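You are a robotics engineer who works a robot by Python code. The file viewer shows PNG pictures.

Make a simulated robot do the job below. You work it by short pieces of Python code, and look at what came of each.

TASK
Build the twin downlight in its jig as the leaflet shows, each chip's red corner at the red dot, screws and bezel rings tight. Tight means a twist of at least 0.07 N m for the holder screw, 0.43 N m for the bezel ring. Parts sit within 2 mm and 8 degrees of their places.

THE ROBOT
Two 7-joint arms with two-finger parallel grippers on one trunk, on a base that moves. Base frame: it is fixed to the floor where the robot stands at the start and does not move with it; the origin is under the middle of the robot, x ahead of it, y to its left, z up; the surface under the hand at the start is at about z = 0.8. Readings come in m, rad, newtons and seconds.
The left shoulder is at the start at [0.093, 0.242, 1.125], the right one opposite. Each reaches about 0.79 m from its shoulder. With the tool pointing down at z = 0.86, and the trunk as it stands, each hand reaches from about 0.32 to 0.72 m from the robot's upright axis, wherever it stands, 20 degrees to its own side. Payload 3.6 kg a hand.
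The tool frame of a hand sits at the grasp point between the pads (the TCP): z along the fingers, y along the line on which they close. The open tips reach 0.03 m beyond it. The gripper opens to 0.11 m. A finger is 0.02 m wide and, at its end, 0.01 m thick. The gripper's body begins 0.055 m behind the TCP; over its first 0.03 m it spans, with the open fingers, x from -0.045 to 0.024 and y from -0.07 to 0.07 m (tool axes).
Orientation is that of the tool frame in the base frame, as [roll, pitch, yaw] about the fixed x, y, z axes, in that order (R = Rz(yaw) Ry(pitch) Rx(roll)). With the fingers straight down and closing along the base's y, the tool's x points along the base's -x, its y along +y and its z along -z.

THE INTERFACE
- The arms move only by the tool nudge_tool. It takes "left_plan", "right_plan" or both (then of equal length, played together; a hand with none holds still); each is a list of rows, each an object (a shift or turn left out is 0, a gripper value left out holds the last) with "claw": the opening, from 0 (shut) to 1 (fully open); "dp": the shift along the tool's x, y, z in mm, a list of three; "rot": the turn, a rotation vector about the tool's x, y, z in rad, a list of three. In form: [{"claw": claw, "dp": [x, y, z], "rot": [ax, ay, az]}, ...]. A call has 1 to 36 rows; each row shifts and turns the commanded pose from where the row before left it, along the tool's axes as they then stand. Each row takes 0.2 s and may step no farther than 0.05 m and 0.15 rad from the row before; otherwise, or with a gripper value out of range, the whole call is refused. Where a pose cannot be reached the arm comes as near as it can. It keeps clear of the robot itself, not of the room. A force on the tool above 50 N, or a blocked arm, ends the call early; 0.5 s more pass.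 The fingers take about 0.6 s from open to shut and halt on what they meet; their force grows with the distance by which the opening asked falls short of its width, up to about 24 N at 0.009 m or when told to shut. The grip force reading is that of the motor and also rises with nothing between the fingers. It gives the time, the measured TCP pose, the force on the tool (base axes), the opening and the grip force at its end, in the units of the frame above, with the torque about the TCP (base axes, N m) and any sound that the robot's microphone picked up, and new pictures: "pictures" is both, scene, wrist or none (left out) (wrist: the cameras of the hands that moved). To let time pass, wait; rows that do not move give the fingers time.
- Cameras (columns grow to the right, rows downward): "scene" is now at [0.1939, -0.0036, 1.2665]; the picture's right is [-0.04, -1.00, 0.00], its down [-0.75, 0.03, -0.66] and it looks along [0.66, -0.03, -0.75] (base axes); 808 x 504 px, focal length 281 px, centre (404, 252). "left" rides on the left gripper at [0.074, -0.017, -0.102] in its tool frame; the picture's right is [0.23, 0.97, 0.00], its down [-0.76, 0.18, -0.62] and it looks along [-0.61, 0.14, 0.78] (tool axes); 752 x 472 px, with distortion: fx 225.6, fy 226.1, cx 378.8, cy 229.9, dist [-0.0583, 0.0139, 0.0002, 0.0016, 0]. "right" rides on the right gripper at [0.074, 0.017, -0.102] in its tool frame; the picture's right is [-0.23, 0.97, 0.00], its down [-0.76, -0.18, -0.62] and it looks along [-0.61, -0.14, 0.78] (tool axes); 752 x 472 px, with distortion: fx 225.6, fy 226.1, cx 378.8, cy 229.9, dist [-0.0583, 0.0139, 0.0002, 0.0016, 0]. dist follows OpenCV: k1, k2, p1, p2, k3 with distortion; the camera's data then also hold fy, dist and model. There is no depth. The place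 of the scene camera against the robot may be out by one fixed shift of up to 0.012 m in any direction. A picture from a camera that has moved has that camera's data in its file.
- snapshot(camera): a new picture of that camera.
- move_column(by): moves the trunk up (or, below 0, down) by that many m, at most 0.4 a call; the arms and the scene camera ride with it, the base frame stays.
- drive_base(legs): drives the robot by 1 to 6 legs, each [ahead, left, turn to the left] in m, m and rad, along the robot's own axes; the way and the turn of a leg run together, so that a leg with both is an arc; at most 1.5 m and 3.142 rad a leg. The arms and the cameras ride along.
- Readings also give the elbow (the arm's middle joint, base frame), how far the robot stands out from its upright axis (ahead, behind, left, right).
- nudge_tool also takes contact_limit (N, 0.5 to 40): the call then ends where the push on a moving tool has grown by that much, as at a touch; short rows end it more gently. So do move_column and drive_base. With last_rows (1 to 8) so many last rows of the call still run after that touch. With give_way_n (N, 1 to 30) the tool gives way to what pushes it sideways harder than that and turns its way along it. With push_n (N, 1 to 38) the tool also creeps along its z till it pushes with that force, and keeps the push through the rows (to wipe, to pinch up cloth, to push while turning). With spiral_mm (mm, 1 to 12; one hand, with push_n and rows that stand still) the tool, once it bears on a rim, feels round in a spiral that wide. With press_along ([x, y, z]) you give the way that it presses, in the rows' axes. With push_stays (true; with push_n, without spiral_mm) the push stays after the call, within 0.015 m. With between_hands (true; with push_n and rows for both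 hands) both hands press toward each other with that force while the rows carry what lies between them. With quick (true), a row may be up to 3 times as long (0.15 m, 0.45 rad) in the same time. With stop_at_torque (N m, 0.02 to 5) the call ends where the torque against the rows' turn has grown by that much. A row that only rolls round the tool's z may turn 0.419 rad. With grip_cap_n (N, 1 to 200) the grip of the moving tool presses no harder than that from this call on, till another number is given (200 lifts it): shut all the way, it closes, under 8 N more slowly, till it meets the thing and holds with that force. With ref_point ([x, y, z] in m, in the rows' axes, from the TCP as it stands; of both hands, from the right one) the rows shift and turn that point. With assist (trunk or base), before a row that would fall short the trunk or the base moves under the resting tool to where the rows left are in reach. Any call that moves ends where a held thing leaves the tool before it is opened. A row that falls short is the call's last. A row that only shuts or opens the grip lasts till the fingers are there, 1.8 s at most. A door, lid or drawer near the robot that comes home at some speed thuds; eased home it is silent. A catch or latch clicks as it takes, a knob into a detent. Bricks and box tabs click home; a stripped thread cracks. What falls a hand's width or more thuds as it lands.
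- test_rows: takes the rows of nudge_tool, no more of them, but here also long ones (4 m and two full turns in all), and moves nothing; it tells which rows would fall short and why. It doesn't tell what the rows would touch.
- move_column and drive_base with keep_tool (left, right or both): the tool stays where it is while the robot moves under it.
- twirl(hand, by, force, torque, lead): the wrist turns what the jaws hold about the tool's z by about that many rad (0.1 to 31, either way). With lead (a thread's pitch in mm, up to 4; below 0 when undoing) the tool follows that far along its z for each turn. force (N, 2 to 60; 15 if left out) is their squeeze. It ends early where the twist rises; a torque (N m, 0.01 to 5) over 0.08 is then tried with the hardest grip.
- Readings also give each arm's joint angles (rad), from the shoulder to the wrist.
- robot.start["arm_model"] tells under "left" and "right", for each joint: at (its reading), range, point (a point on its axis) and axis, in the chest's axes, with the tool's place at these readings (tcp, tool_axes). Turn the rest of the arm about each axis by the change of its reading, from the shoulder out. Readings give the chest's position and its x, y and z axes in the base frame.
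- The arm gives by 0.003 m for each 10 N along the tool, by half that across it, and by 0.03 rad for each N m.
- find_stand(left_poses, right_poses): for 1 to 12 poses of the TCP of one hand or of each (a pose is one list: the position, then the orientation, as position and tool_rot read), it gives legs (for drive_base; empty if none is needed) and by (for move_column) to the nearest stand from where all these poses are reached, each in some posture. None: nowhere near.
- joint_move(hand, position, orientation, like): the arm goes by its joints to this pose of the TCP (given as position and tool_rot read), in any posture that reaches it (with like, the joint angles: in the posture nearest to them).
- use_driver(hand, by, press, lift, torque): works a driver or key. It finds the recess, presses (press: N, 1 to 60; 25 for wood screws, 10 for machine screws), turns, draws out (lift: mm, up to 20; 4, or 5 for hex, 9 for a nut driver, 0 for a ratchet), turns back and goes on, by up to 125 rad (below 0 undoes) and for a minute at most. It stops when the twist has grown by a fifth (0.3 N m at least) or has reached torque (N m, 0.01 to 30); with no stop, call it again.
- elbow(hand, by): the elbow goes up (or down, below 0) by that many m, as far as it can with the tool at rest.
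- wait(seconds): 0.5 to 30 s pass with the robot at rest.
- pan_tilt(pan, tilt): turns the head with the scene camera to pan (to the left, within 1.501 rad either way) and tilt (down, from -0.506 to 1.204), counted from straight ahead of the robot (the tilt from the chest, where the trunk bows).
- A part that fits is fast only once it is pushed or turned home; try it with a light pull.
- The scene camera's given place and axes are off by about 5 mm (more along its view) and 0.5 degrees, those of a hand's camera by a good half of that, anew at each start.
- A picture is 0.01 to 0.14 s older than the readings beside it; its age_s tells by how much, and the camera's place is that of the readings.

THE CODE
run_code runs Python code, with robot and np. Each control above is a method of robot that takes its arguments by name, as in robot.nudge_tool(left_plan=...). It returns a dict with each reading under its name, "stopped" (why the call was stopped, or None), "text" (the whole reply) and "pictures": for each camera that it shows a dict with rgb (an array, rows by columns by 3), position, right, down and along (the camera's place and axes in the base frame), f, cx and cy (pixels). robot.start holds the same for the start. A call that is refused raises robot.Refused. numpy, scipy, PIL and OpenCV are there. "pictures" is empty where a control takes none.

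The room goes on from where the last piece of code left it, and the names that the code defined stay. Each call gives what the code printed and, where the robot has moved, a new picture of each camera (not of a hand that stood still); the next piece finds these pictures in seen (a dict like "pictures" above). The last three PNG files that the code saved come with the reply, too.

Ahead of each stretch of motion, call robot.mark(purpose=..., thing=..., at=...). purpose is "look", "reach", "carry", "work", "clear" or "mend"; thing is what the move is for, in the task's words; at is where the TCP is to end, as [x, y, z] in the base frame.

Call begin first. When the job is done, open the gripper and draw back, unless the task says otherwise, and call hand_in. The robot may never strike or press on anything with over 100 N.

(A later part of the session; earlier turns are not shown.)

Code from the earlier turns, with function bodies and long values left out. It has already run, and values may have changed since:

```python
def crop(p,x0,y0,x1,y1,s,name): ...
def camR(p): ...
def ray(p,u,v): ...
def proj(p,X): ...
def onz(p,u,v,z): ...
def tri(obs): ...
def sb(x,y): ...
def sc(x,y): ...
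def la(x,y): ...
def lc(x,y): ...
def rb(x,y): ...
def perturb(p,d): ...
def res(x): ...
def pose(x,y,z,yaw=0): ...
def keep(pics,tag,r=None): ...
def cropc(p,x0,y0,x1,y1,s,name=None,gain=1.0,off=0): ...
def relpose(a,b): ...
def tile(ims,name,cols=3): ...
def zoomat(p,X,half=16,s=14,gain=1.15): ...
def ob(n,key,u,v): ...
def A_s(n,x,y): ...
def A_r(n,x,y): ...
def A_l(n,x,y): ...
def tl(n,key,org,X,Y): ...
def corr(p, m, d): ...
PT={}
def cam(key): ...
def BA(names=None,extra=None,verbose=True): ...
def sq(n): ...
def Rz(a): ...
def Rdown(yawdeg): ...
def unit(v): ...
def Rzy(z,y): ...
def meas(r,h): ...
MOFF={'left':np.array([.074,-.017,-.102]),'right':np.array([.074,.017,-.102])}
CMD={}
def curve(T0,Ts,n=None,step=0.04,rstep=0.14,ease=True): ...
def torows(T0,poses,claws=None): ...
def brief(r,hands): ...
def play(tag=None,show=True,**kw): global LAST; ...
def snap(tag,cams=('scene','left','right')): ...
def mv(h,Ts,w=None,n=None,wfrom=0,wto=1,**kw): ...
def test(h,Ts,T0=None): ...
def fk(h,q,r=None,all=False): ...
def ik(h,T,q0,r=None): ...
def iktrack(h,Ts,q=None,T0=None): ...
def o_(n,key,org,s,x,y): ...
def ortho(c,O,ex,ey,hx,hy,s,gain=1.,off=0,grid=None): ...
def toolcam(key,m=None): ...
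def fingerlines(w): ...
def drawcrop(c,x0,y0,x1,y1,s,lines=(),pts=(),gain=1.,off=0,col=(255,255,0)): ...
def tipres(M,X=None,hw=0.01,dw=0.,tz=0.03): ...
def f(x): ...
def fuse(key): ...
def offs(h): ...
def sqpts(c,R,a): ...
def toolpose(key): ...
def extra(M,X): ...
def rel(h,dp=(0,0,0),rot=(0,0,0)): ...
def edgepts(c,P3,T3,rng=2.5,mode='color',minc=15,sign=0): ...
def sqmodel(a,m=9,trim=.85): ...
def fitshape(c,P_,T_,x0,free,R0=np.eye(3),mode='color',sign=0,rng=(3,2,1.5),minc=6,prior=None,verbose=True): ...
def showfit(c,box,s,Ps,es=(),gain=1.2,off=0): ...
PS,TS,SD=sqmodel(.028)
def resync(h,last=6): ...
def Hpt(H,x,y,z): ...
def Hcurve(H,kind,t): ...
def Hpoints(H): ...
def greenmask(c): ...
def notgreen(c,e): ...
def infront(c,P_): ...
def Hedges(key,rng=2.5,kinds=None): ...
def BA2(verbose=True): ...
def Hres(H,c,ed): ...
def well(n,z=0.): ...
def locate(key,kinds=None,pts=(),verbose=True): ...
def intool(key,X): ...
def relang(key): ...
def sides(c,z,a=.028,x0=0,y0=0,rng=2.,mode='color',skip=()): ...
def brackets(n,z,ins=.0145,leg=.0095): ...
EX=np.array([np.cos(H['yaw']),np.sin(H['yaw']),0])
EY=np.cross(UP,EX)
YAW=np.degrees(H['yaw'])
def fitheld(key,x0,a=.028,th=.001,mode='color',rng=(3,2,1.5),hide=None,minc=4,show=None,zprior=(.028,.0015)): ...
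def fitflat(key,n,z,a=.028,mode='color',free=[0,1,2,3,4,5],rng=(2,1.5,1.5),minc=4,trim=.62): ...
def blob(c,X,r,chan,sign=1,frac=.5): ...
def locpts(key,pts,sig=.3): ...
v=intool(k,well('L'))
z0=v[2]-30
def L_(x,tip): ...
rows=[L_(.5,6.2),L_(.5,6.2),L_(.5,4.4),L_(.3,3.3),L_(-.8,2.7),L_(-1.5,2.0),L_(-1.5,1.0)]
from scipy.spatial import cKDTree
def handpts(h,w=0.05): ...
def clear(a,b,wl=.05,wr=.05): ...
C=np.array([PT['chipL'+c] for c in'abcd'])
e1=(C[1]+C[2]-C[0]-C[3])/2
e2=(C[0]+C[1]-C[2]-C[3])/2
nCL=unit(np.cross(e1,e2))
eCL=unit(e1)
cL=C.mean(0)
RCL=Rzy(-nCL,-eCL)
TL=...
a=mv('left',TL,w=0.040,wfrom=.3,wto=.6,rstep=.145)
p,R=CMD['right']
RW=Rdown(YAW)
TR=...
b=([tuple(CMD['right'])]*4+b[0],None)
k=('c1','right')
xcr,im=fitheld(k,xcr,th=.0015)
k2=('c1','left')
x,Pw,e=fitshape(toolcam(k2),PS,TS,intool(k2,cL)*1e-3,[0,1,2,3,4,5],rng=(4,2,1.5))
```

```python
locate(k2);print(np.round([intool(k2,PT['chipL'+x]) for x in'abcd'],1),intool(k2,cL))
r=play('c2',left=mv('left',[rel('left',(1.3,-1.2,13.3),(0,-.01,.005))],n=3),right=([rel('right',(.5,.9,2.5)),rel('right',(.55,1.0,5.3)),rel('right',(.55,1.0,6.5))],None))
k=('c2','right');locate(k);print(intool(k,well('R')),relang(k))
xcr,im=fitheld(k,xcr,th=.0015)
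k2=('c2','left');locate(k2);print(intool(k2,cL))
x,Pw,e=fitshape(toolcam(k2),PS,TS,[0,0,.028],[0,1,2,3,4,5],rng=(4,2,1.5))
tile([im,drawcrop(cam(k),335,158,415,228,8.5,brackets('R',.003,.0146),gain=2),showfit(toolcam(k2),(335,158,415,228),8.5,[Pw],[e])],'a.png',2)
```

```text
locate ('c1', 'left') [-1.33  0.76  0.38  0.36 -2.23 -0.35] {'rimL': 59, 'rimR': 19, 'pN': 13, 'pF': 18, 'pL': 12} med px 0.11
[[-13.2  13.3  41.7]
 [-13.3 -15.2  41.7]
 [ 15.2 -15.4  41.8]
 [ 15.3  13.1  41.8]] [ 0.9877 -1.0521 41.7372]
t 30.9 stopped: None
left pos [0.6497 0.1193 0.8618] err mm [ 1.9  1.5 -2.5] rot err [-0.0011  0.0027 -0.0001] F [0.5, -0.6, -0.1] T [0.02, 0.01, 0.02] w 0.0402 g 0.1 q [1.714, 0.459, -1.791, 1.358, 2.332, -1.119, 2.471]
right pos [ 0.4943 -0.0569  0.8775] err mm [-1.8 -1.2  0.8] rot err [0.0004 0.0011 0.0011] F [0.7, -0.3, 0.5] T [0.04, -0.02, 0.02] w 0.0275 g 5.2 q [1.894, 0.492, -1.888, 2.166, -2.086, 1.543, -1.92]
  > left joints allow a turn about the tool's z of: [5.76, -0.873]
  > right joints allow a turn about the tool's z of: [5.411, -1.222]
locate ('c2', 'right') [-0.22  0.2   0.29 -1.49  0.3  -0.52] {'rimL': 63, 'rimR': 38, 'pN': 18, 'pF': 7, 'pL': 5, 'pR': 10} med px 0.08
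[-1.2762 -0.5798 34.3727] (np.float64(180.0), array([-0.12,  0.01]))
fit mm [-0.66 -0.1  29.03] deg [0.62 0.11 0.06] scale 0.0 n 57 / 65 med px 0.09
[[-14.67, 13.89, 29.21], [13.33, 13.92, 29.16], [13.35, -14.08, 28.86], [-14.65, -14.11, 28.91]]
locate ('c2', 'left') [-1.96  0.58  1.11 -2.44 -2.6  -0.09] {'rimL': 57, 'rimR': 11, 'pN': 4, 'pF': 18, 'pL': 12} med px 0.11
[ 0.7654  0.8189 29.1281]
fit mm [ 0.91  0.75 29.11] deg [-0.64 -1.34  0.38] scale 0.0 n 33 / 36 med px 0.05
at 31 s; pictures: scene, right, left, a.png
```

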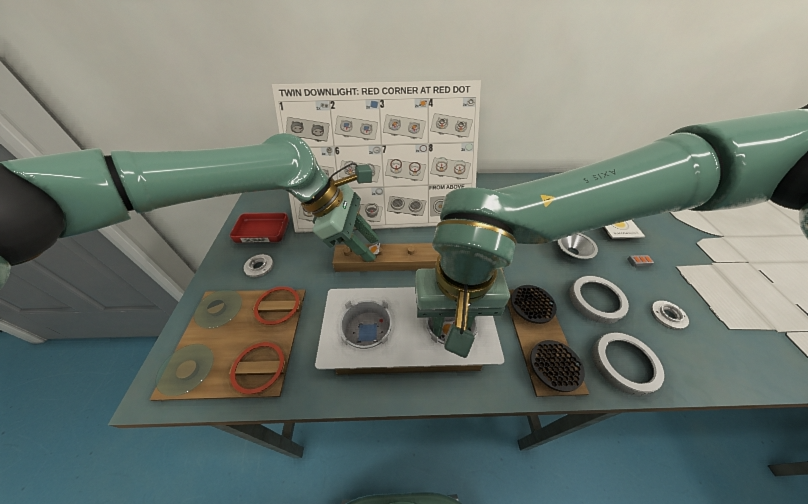

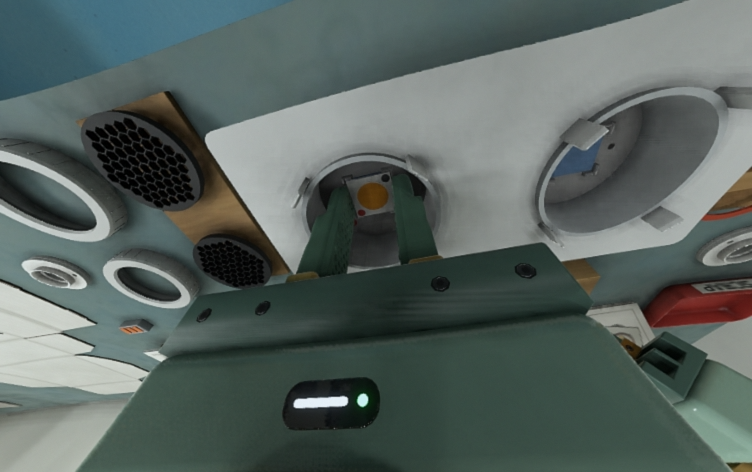

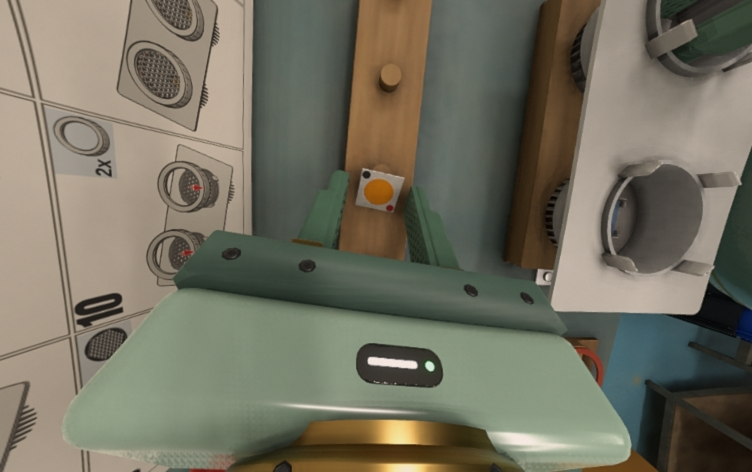

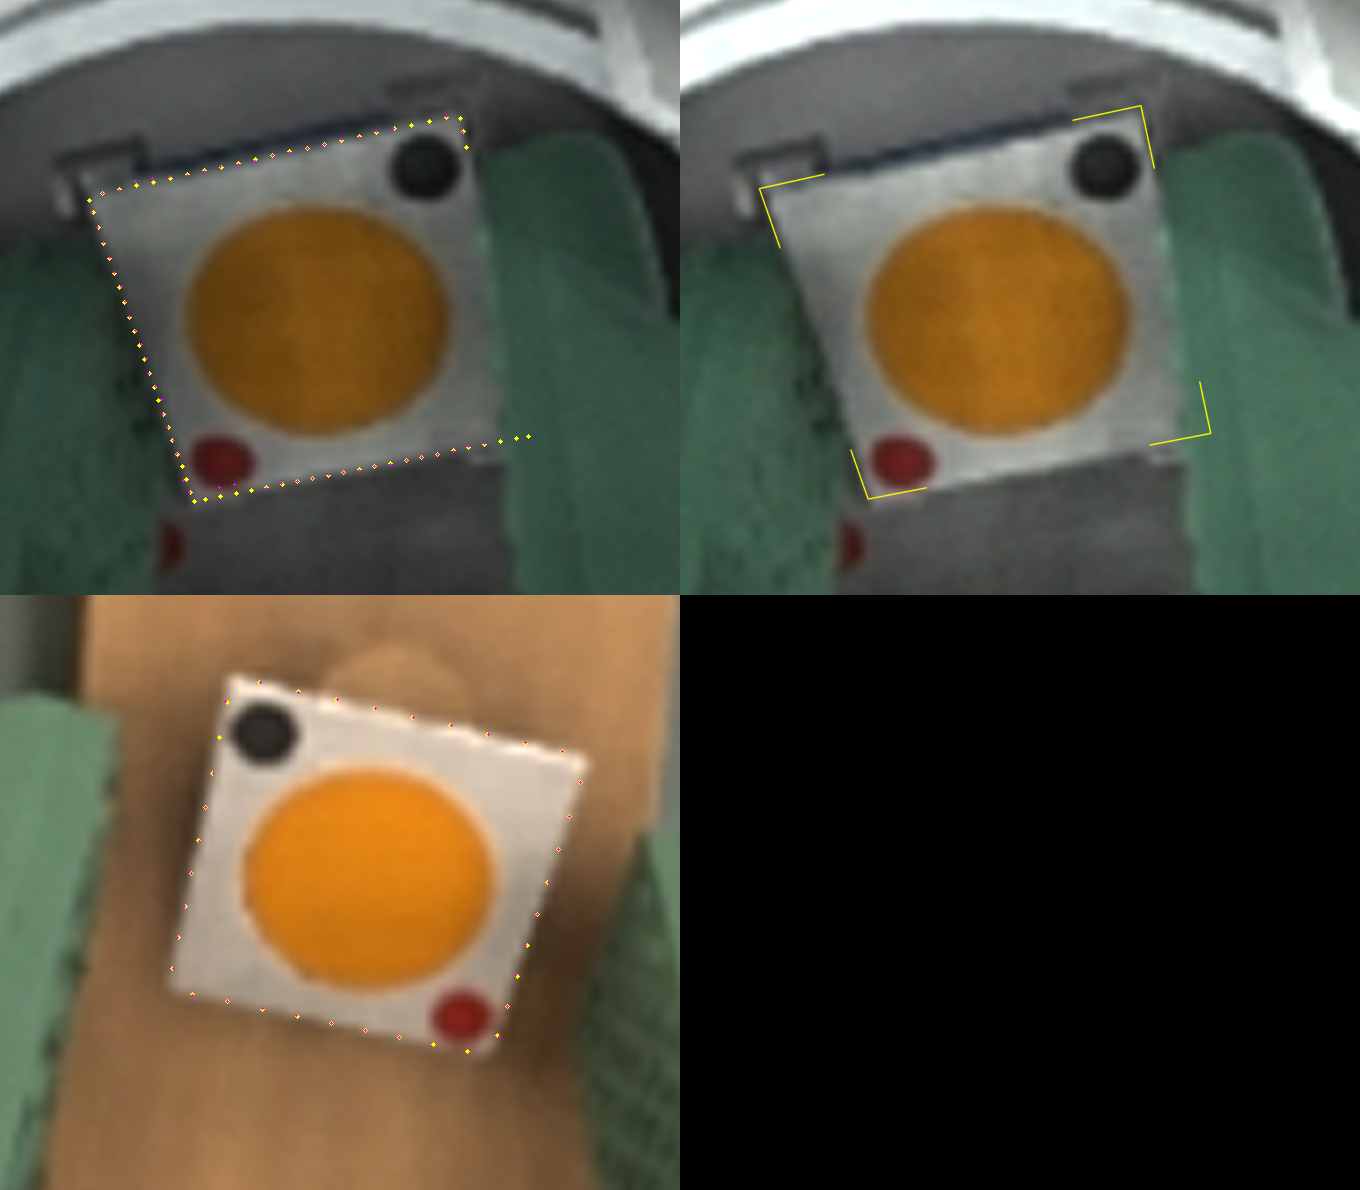

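```python
a=rel('left',(0.85,0.75,1.3));b=rel('right',(-0.9,-0.5,0.6))
r=play('c3',left=([a,a],None),right=([b,b],None))
k=('c3','right');locate(k);print(intool(k,well('R')),relang(k))
k2=('c3','left');locate(k2);print(intool(k2,cL))
x,Pw,e=fitshape(toolcam(k2),PS,TS,[0,0,.028],[0,1,2,3,4,5],rng=(4,2,1.5))
tile([drawcrop(cam(k),335,158,415,228,8.5,brackets('R',.003,.0146),gain=2),showfit(toolcam(k2),(335,158,415,228),8.5,[Pw],[e])],'a.png',2)
```

```text
t 31.3 stopped: None
left pos [0.6483 0.1161 0.8629] err mm [ 1.1 -0.2 -0.7] rot err [-0.0011  0.0027 -0.0011] F [0.1, -0.2, 0.0] T [0.02, 0.01, -0.01] w 0.0402 g 0.0 q [1.714, 0.459, -1.792, 1.365, 2.327, -1.114, 2.477]
right pos [ 0.4953 -0.0587  0.877 ] err mm [-1.8 -2.7  0.9] rot err [0.0004 0.0011 0.0011] F [0.1, -0.2, -0.3] T [0.02, -0.03, -0.03] w 0.0275 g 6.0 q [1.894, 0.496, -1.89, 2.166, -2.086, 1.541, -1.923]
  > left joints allow a turn about the tool's z of: [5.76, -0.873]
  > right joints allow a turn about the tool's z of: [5.411, -1.222]
locate ('c3', 'right') [-0.03  0.09  0.14 -1.78 -0.32 -0.75] {'rimL': 64, 'rimR': 40, 'pN': 18, 'pF': 7, 'pL': 4, 'pR': 10} med px 0.08
[-0.7838  0.5927 33.9533] (np.float64(-180.0), array([-0.13, -0.02]))
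locate ('c3', 'left') [-1.25  1.55  0.23 -3.05 -2.35  0.07] {'rimL': 57, 'rimR': 14, 'pN': 3, 'pF': 18, 'pL': 12} med px 0.11
[-0.4131  0.392  27.6005]
fit mm [-0.01  0.14 27.16] deg [-0.02 -1.19  0.39] scale 0.0 n 33 / 36 med px 0.07
at 31 s; pictures: scene, a.png
```

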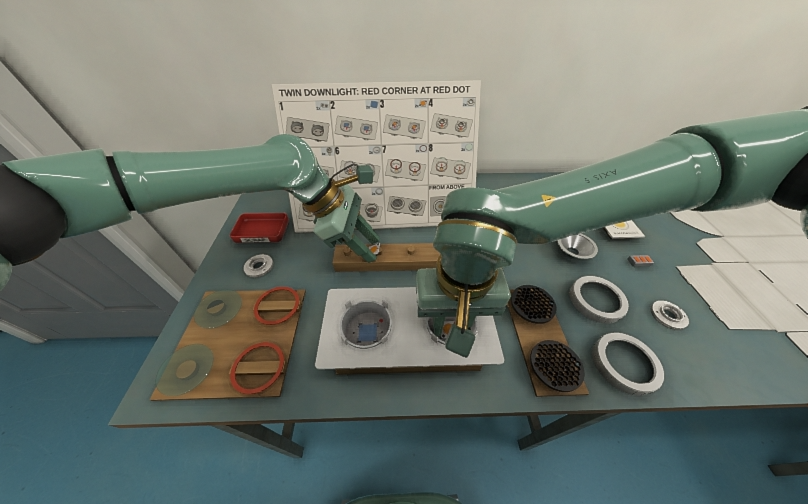

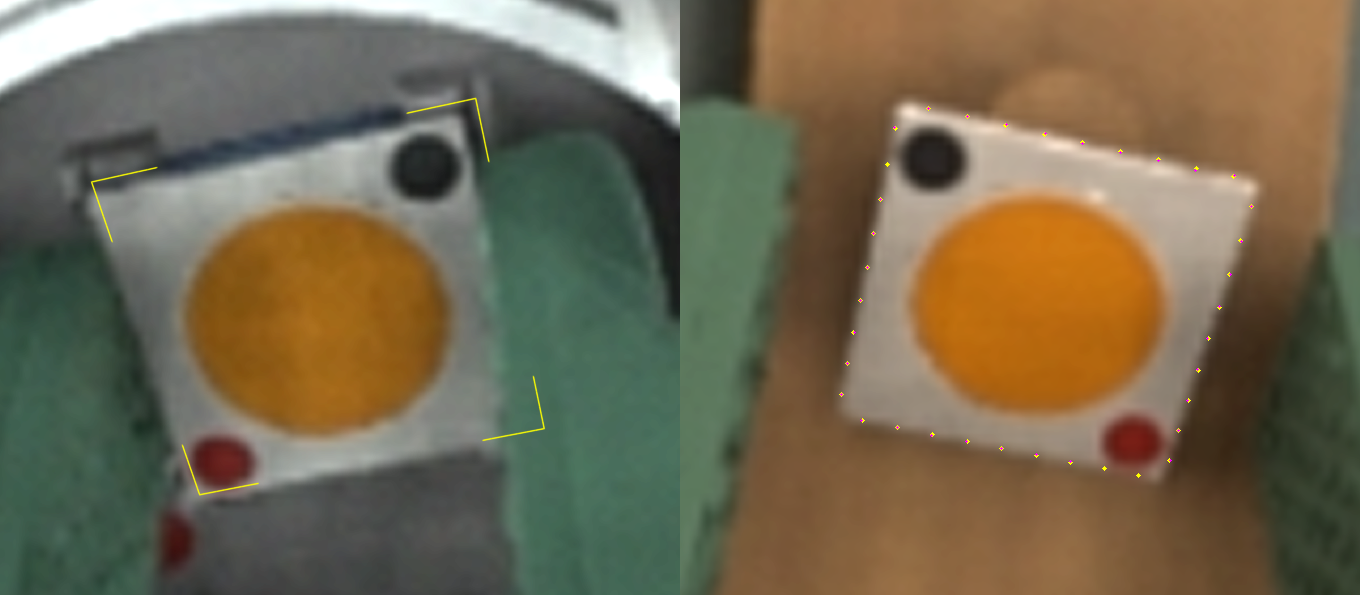

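```python
a=rel('left',(0,0,-0.2));b=rel('right',(-0.3,0.35,0.2))
r=play('c4',left=([a],[0.0]),right=([b],None),grip_cap_n=6)
k=('c4','right');locate(k);v=intool(k,well('R'));print(v,relang(k))
k2=('c4','left');fuse(k2);xcl,im=fitheld(k2,[0,0,.0276,0,0,0],th=.0015)
ims=[drawcrop(cam(k),335,158,415,228,8.5,brackets('R',.003,.0146),gain=2),im]
if abs(v[0]+0.3)<0.4 and abs(v[1])<0.4:
    r=play('c5',right=([b],[0.034]));k=('c5','right');locate(k);print(intool(k,well('R')))
    fitflat(k,'R',.0025);fitflat(k,'R',.0025,free=[0,1,5])
    ims.append(ortho(cam(k),well('R',.0025),EX,EY,22,22,13,2.2,20))
tile(ims,'a.png',2)
```

```text
t 32.7 stopped: None
left pos [0.648  0.1169 0.8627] err mm [ 0.8  0.5 -1.1] rot err [-0.0018 -0.001   0.0001] F [0.5, -0.2, 0.7] T [0.03, -0.03, 0.02] w 0.0276 g 5.5 q [1.716, 0.461, -1.792, 1.368, 2.325, -1.112, 2.478]
right pos [ 0.4958 -0.0585  0.8766] err mm [-1.5 -2.9  0.7] rot err [0.0004 0.0011 0.0011] F [0.0, -1.3, 1.0] T [0.03, 0.03, -0.01] w 0.0275 g 5.1 q [1.892, 0.496, -1.892, 2.162, -2.086, 1.539, -1.925]
  > left joints allow a turn about the tool's z of: [5.76, -0.873]
  > right joints allow a turn about the tool's z of: [5.411, -1.222]
locate ('c4', 'right') [ 0.   -0.05  0.06 -1.67 -0.32 -0.78] {'rimL': 64, 'rimR': 42, 'pN': 18, 'pF': 7, 'pL': 4, 'pR': 10} med px 0.09
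[-0.2459  0.5903 33.4249] (np.float64(180.0), array([-0.13, -0.02]))
fit mm [-1.34 -0.07 27.8 ] deg [ 0.15 -1.43  0.22] scale 0.0 n 60 / 65 med px 0.09
[[-15.39, 13.88, 27.49], [12.6, 13.99, 28.18], [12.71, -14.01, 28.11], [-15.28, -14.12, 27.41]]
at 33 s; pictures: scene, left, a.png
```

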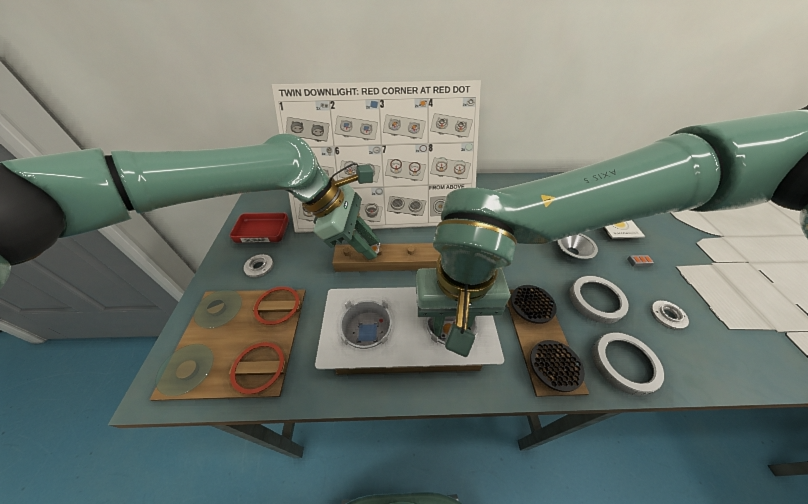

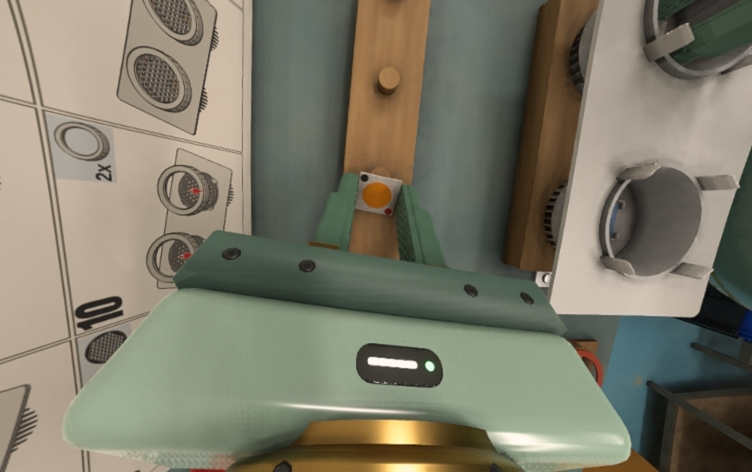

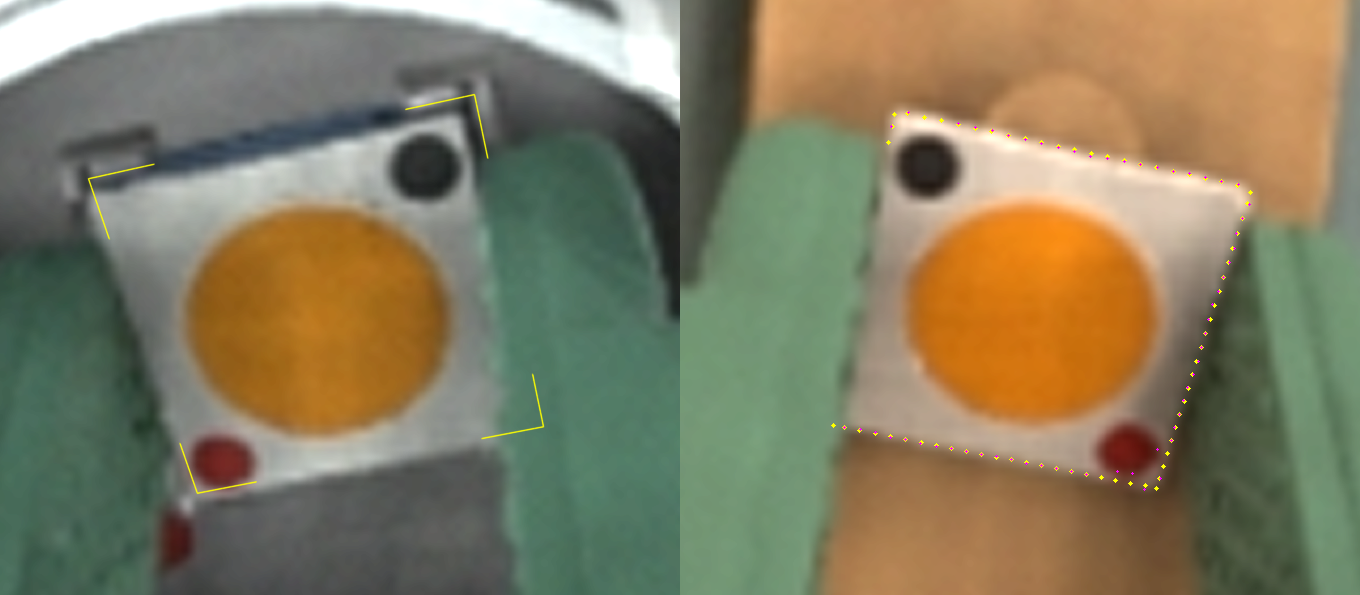

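```python
b=rel('right',(0.0,0.35,-0.2))
r=play('c5',right=([b,b],None))
k=('c5','right');locate(k);v=intool(k,well('R'));print(v,relang(k))
ims=[drawcrop(cam(k),335,158,415,228,8.5,brackets('R',.003,.0146),gain=2)]
if abs(v[0]+0.3)<0.45 and abs(v[1])<0.45:
    r=play('c6',right=([b],[0.034]));k=('c6','right');locate(k);print(intool(k,well('R')))
    fitflat(k,'R',.0025);fitflat(k,'R',.0025,free=[0,1,5])
    ims.append(ortho(cam(k),well('R',.0025),EX,EY,22,22,13,2.2,20))
tile(ims,'a.png',2)
```

```text
t 33.3 stopped: None
right pos [ 0.4956 -0.0569  0.8759] err mm [-1.6 -1.6 -0.2] rot err [0.0004 0.0011 0.0011] F [0.1, 0.1, 1.6] T [-0.02, 0.03, -0.03] w 0.0275 g 5.2 q [1.892, 0.49, -1.89, 2.162, -2.086, 1.541, -1.922]
  > right joints allow a turn about the tool's z of: [5.411, -1.222]
locate ('c5', 'right') [ 0.1  -0.82  0.9  -0.95  1.04 -1.72] {'rimL': 64, 'rimR': 41, 'pN': 18, 'pF': 7, 'pL': 4, 'pR': 10} med px 0.1
[-0.4396  0.1418 33.4579] (np.float64(179.99), array([-0.1 , -0.01]))
t 33.9 stopped: None
right pos [ 0.4964 -0.0576  0.8748] err mm [-0.8 -2.3 -1.3] rot err [-0.      0.0031  0.0011] F [-0.4, 1.0, 0.4] T [0.0, 0.02, -0.01] w 0.0338 g 0.2 q [1.892, 0.494, -1.892, 2.162, -2.086, 1.539, -1.925]
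  > right joints allow a turn about the tool's z of: [5.411, -1.222]
locate ('c6', 'right') [ 0.17  0.56  0.51 -0.91  0.04 -0.98] {'rimL': 64, 'rimR': 37, 'pN': 18, 'pF': 7, 'pL': 4, 'pR': 9} med px 0.09
[-0.1511  0.4951 32.864 ]
in well R [-0.3   0.26  2.46] deg [-0.49  0.78  0.21] 41
in well R [-0.31  0.25  2.5 ] deg [0.   0.   0.58] 40
at 34 s; pictures: scene, right, a.png
```

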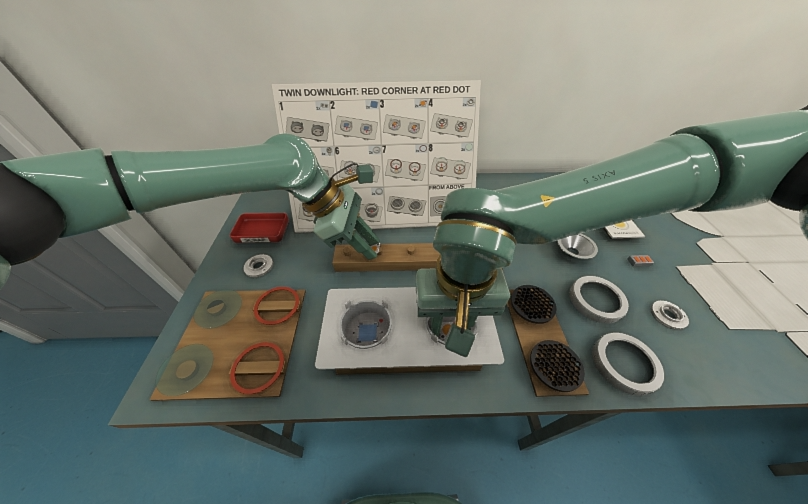

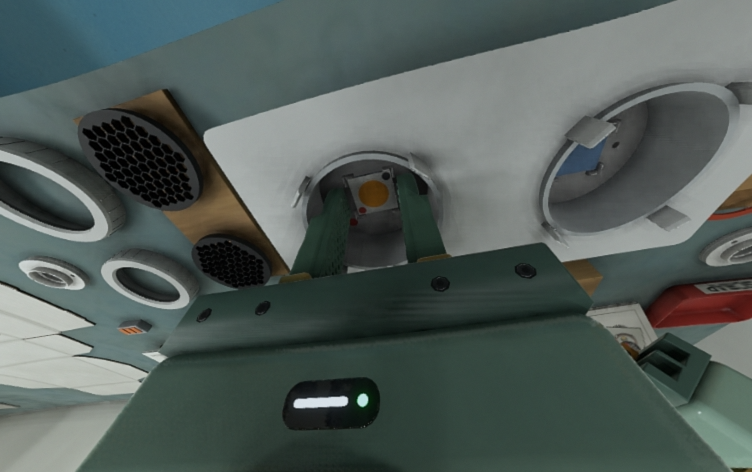

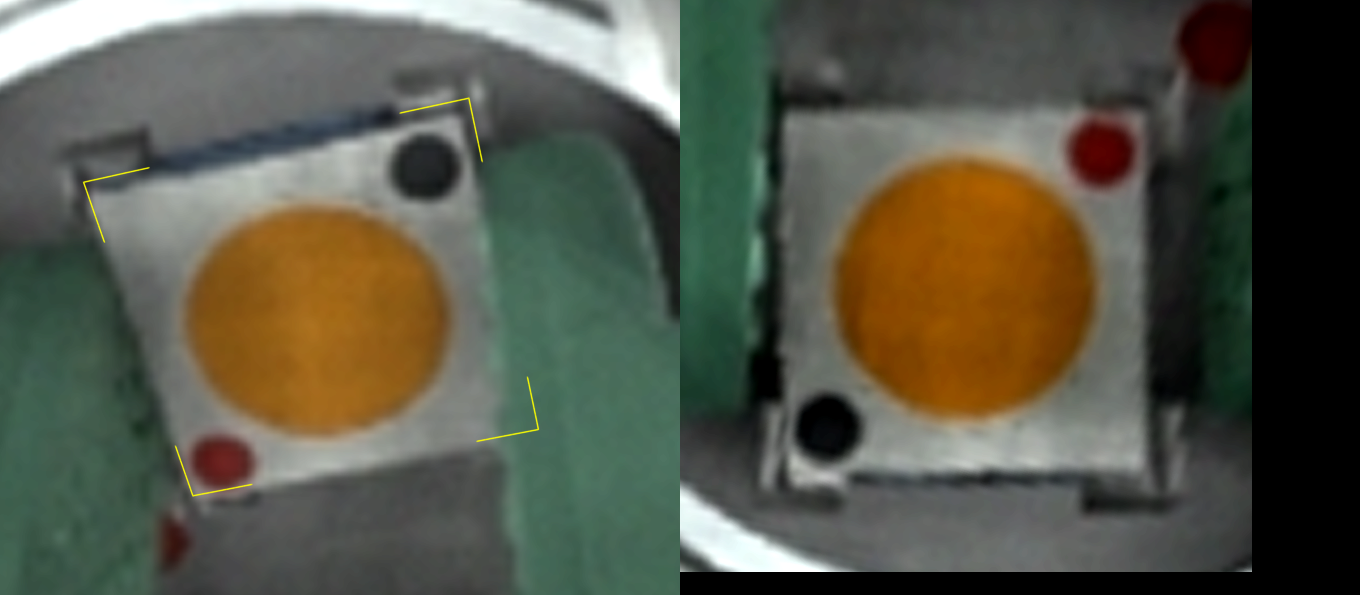

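```python
X_,Y_=np.array([1.,0,0]),np.array([0,1.,0])
hR0=np.array([.603,-.445,.810]);hL0=np.array([.5913,.3351,.810])
ks=[('A','scene'),('A','right'),('p1','right'),('p5','right'),('q1','right'),('start','right')]
tile([ortho(cam(k),hR0,X_,Y_,40,40,5.8,1.2,0,10) for k in ks],'a.png',3)
ks=[('A','scene'),('A','left'),('start','left'),('p1','right'),('p5','left'),('p5','right')]
tile([ortho(cam(k),hL0,X_,Y_,40,40,5.8,1.1,0,10) for k in ks],'b.png',3)
tile([zoomat(cam(k),X,40,8.5,1.1) for k,X in((('q1','right'),hR0),(('p5','right'),hR0),(('p5','left'),hL0),(('p1','right'),hL0))],'c.png',2)
```

```text
q1 right origin -8 221
p5 right origin 21 224
p5 left origin 604 -56
p1 right origin 647 143
at 34 s; pictures: a.png, b.png, c.png
```

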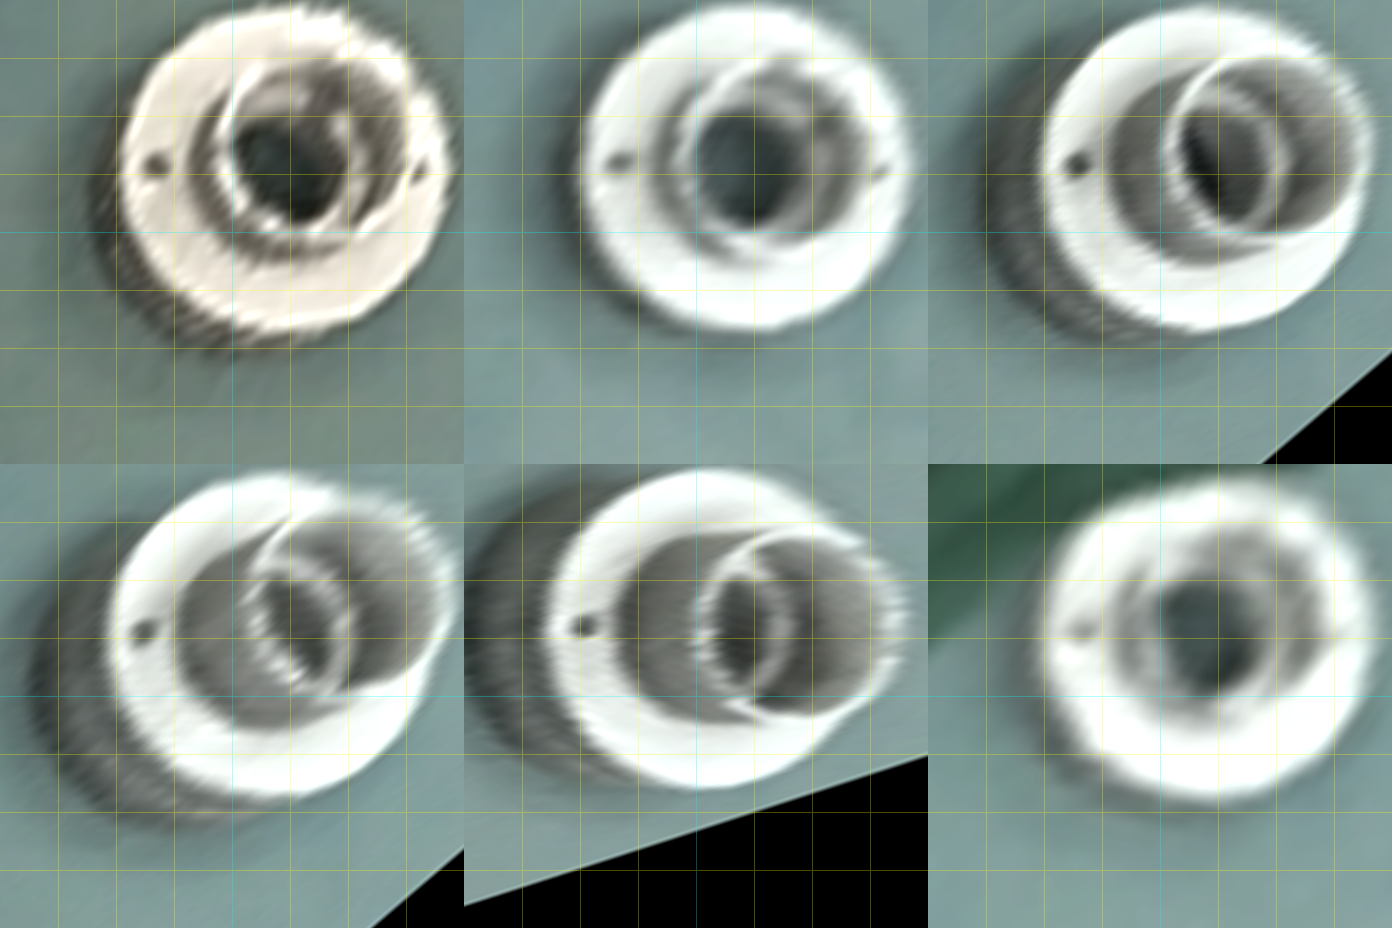

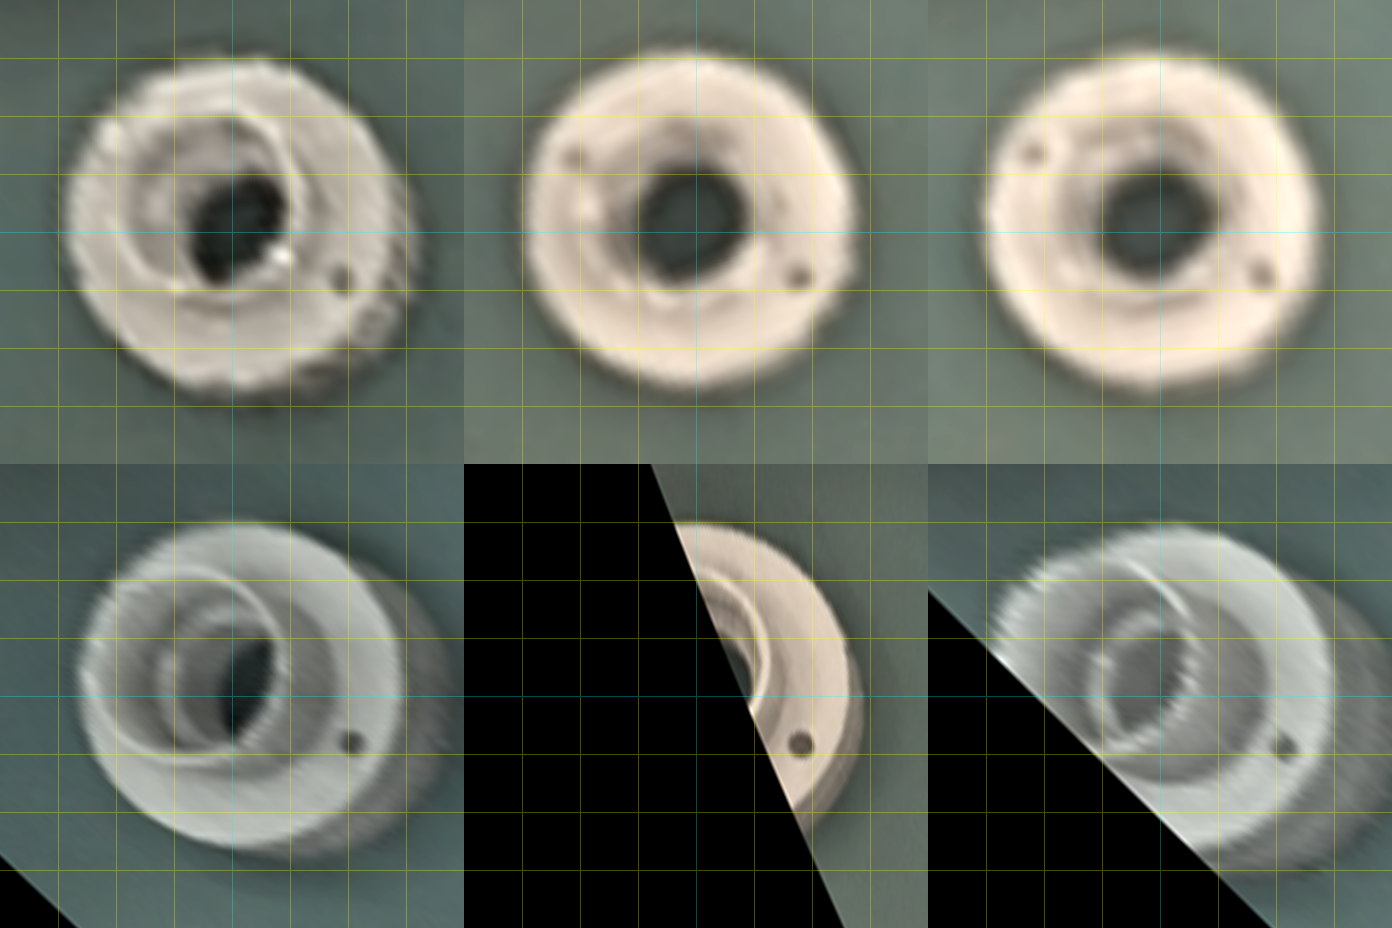

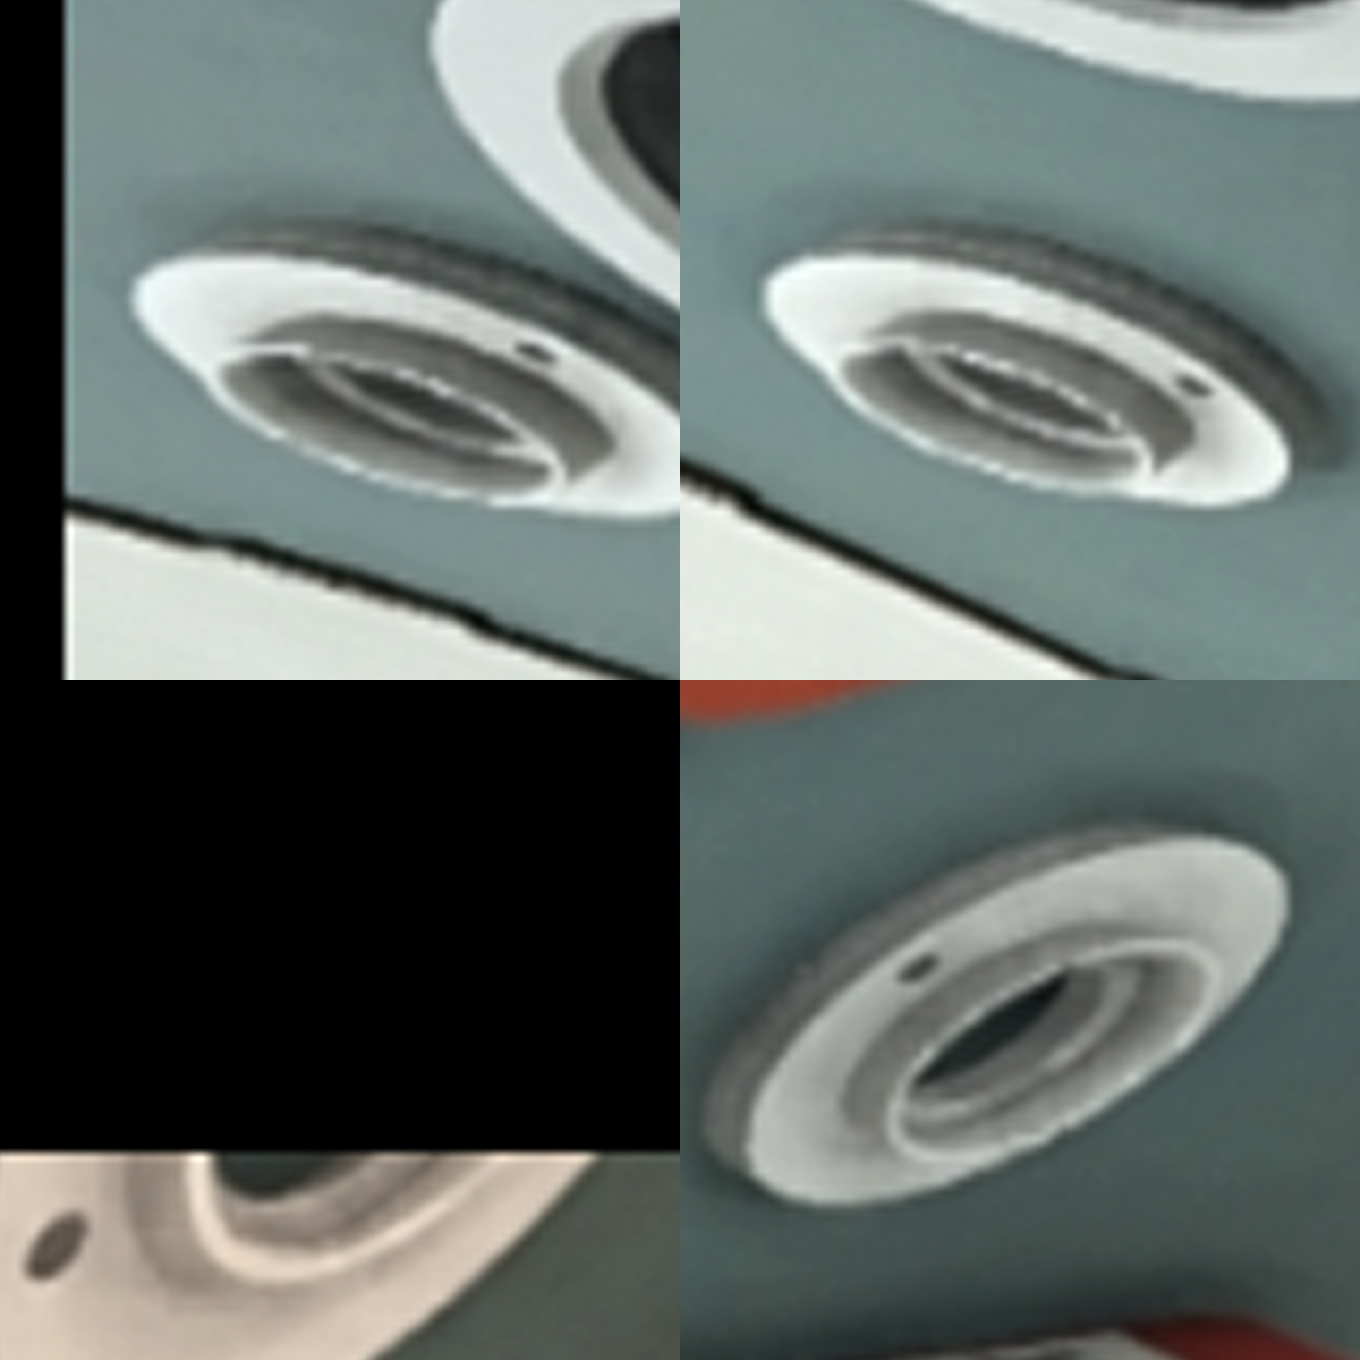

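```python
resync('left',3);resync('right',4)
robot.mark(purpose='carry',thing='left chip (right hand reaches for a holder)',at=list(well('L',.034)))
hR0=np.array([.6145,-.4545,.8095]);hL0=np.array([.5935,.336,.8095])
p,R=CMD['left'];RL=Rdown(YAW-90)
TL=[(p+.02*nCL+[0,0,.006],R),(np.array([.60,.15,.935]),Rdown(60)),(np.array([.53,.12,.945]),Rdown(-10)),(well('L',.096)+[.006,.006,0],Rdown(YAW-82)),(well('L',.07)+.0013*EY,RL),(well('L',.040)+.0013*EY,RL)]
a=mv('left',TL,rstep=.147,step=.035)
p,R=CMD['right'];RH=Rdown(-47)
TR=[(p+[0,0,.03],R),(p+[0,-.006,.06],R),(np.array([.55,-.25,.935]),Rdown(-15)),(hR0+[-.005,.02,.09],RH),(hR0+[0,0,.052],RH)]
b=mv('right',TR,w=0.048,wfrom=.3,wto=.7,step=.04)
print(len(a[0]),len(b[0]),clear(a[0],b[0]))
print(robot.test_rows(left_plan=torows(CMD['left'],a[0]))['text'],robot.test_rows(right_plan=torows(CMD['right'],b[0]))['text'])
r=play('d1',left=a,right=b)
k=('d1','left');locate(k);print(intool(k,well('L')),relang(k))
xcl,im=fitheld(k,xcl,th=.0015)
k2=('d1','right');fuse(k2)
tile([im,drawcrop(cam(k),335,158,415,228,8.5,brackets('L',.003,.0146),gain=2),cropc(cam(k2),315,130,435,235,5.66),ortho(cam(k2),hR0,X_,Y_,35,35,8.5,1,0,10)],'a.png',2)
```

```text
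resync left [ 0.9173  0.4949 -0.7847] [-0.0018 -0.0015  0.0001]
resync right [-0.61   -1.5521  0.5757] [-0.0001  0.0024 -0.    ]
25 14 [111 122 112 122 150 182 209 246 287 322 361 379 397 401 391 383 377 373 372 373 377 384 389 387 387]
every row is in reach every row is in reach
t 39.3 stopped: None
left pos [0.4718 0.0684 0.8834] err mm [ 0.2 -2.3  0.2] rot err [0.0042 0.0045 0.0007] F [0.0, -0.2, 0.8] T [0.02, 0.04, 0.02] w 0.0276 g 5.2 q [1.646, 0.38, -1.611, 2.066, 2.03, -1.888, 0.716]
right pos [ 0.6133 -0.4565  0.8632] err mm [-1.2 -2.   1.7] rot err [-0.0012 -0.0075  0.0037] F [-0.7, 0.3, 0.0] T [0.01, 0.01, 0.02] w 0.0476 g 0.1 q [1.99, 1.504, -2.023, 1.789, -2.084, 1.583, -2.304]
  > left joints allow a turn about the tool's z of: [4.189, -2.443]
  > right joints allow a turn about the tool's z of: [5.236, -0.698]
locate ('d1', 'left') [ 0.48 -0.09  0.62  0.29  0.23 -0.57] {'rimL': 46, 'pN': 10, 'pF': 10, 'pL': 12} med px 0.07
[-0.1097  0.6018 41.6749] (np.float64(90.02), array([-0.26,  0.21]))
fit mm [-1.99 -0.11 28.54] deg [-1.53 -1.46 -0.27] scale 0.0 n 64 / 65 med px 0.09
[[-15.92, 13.94, 27.81], [12.07, 13.82, 28.52], [11.93, -14.17, 29.27], [-16.06, -14.05, 28.56]]
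at 39 s; pictures: scene, right, left, a.png
```

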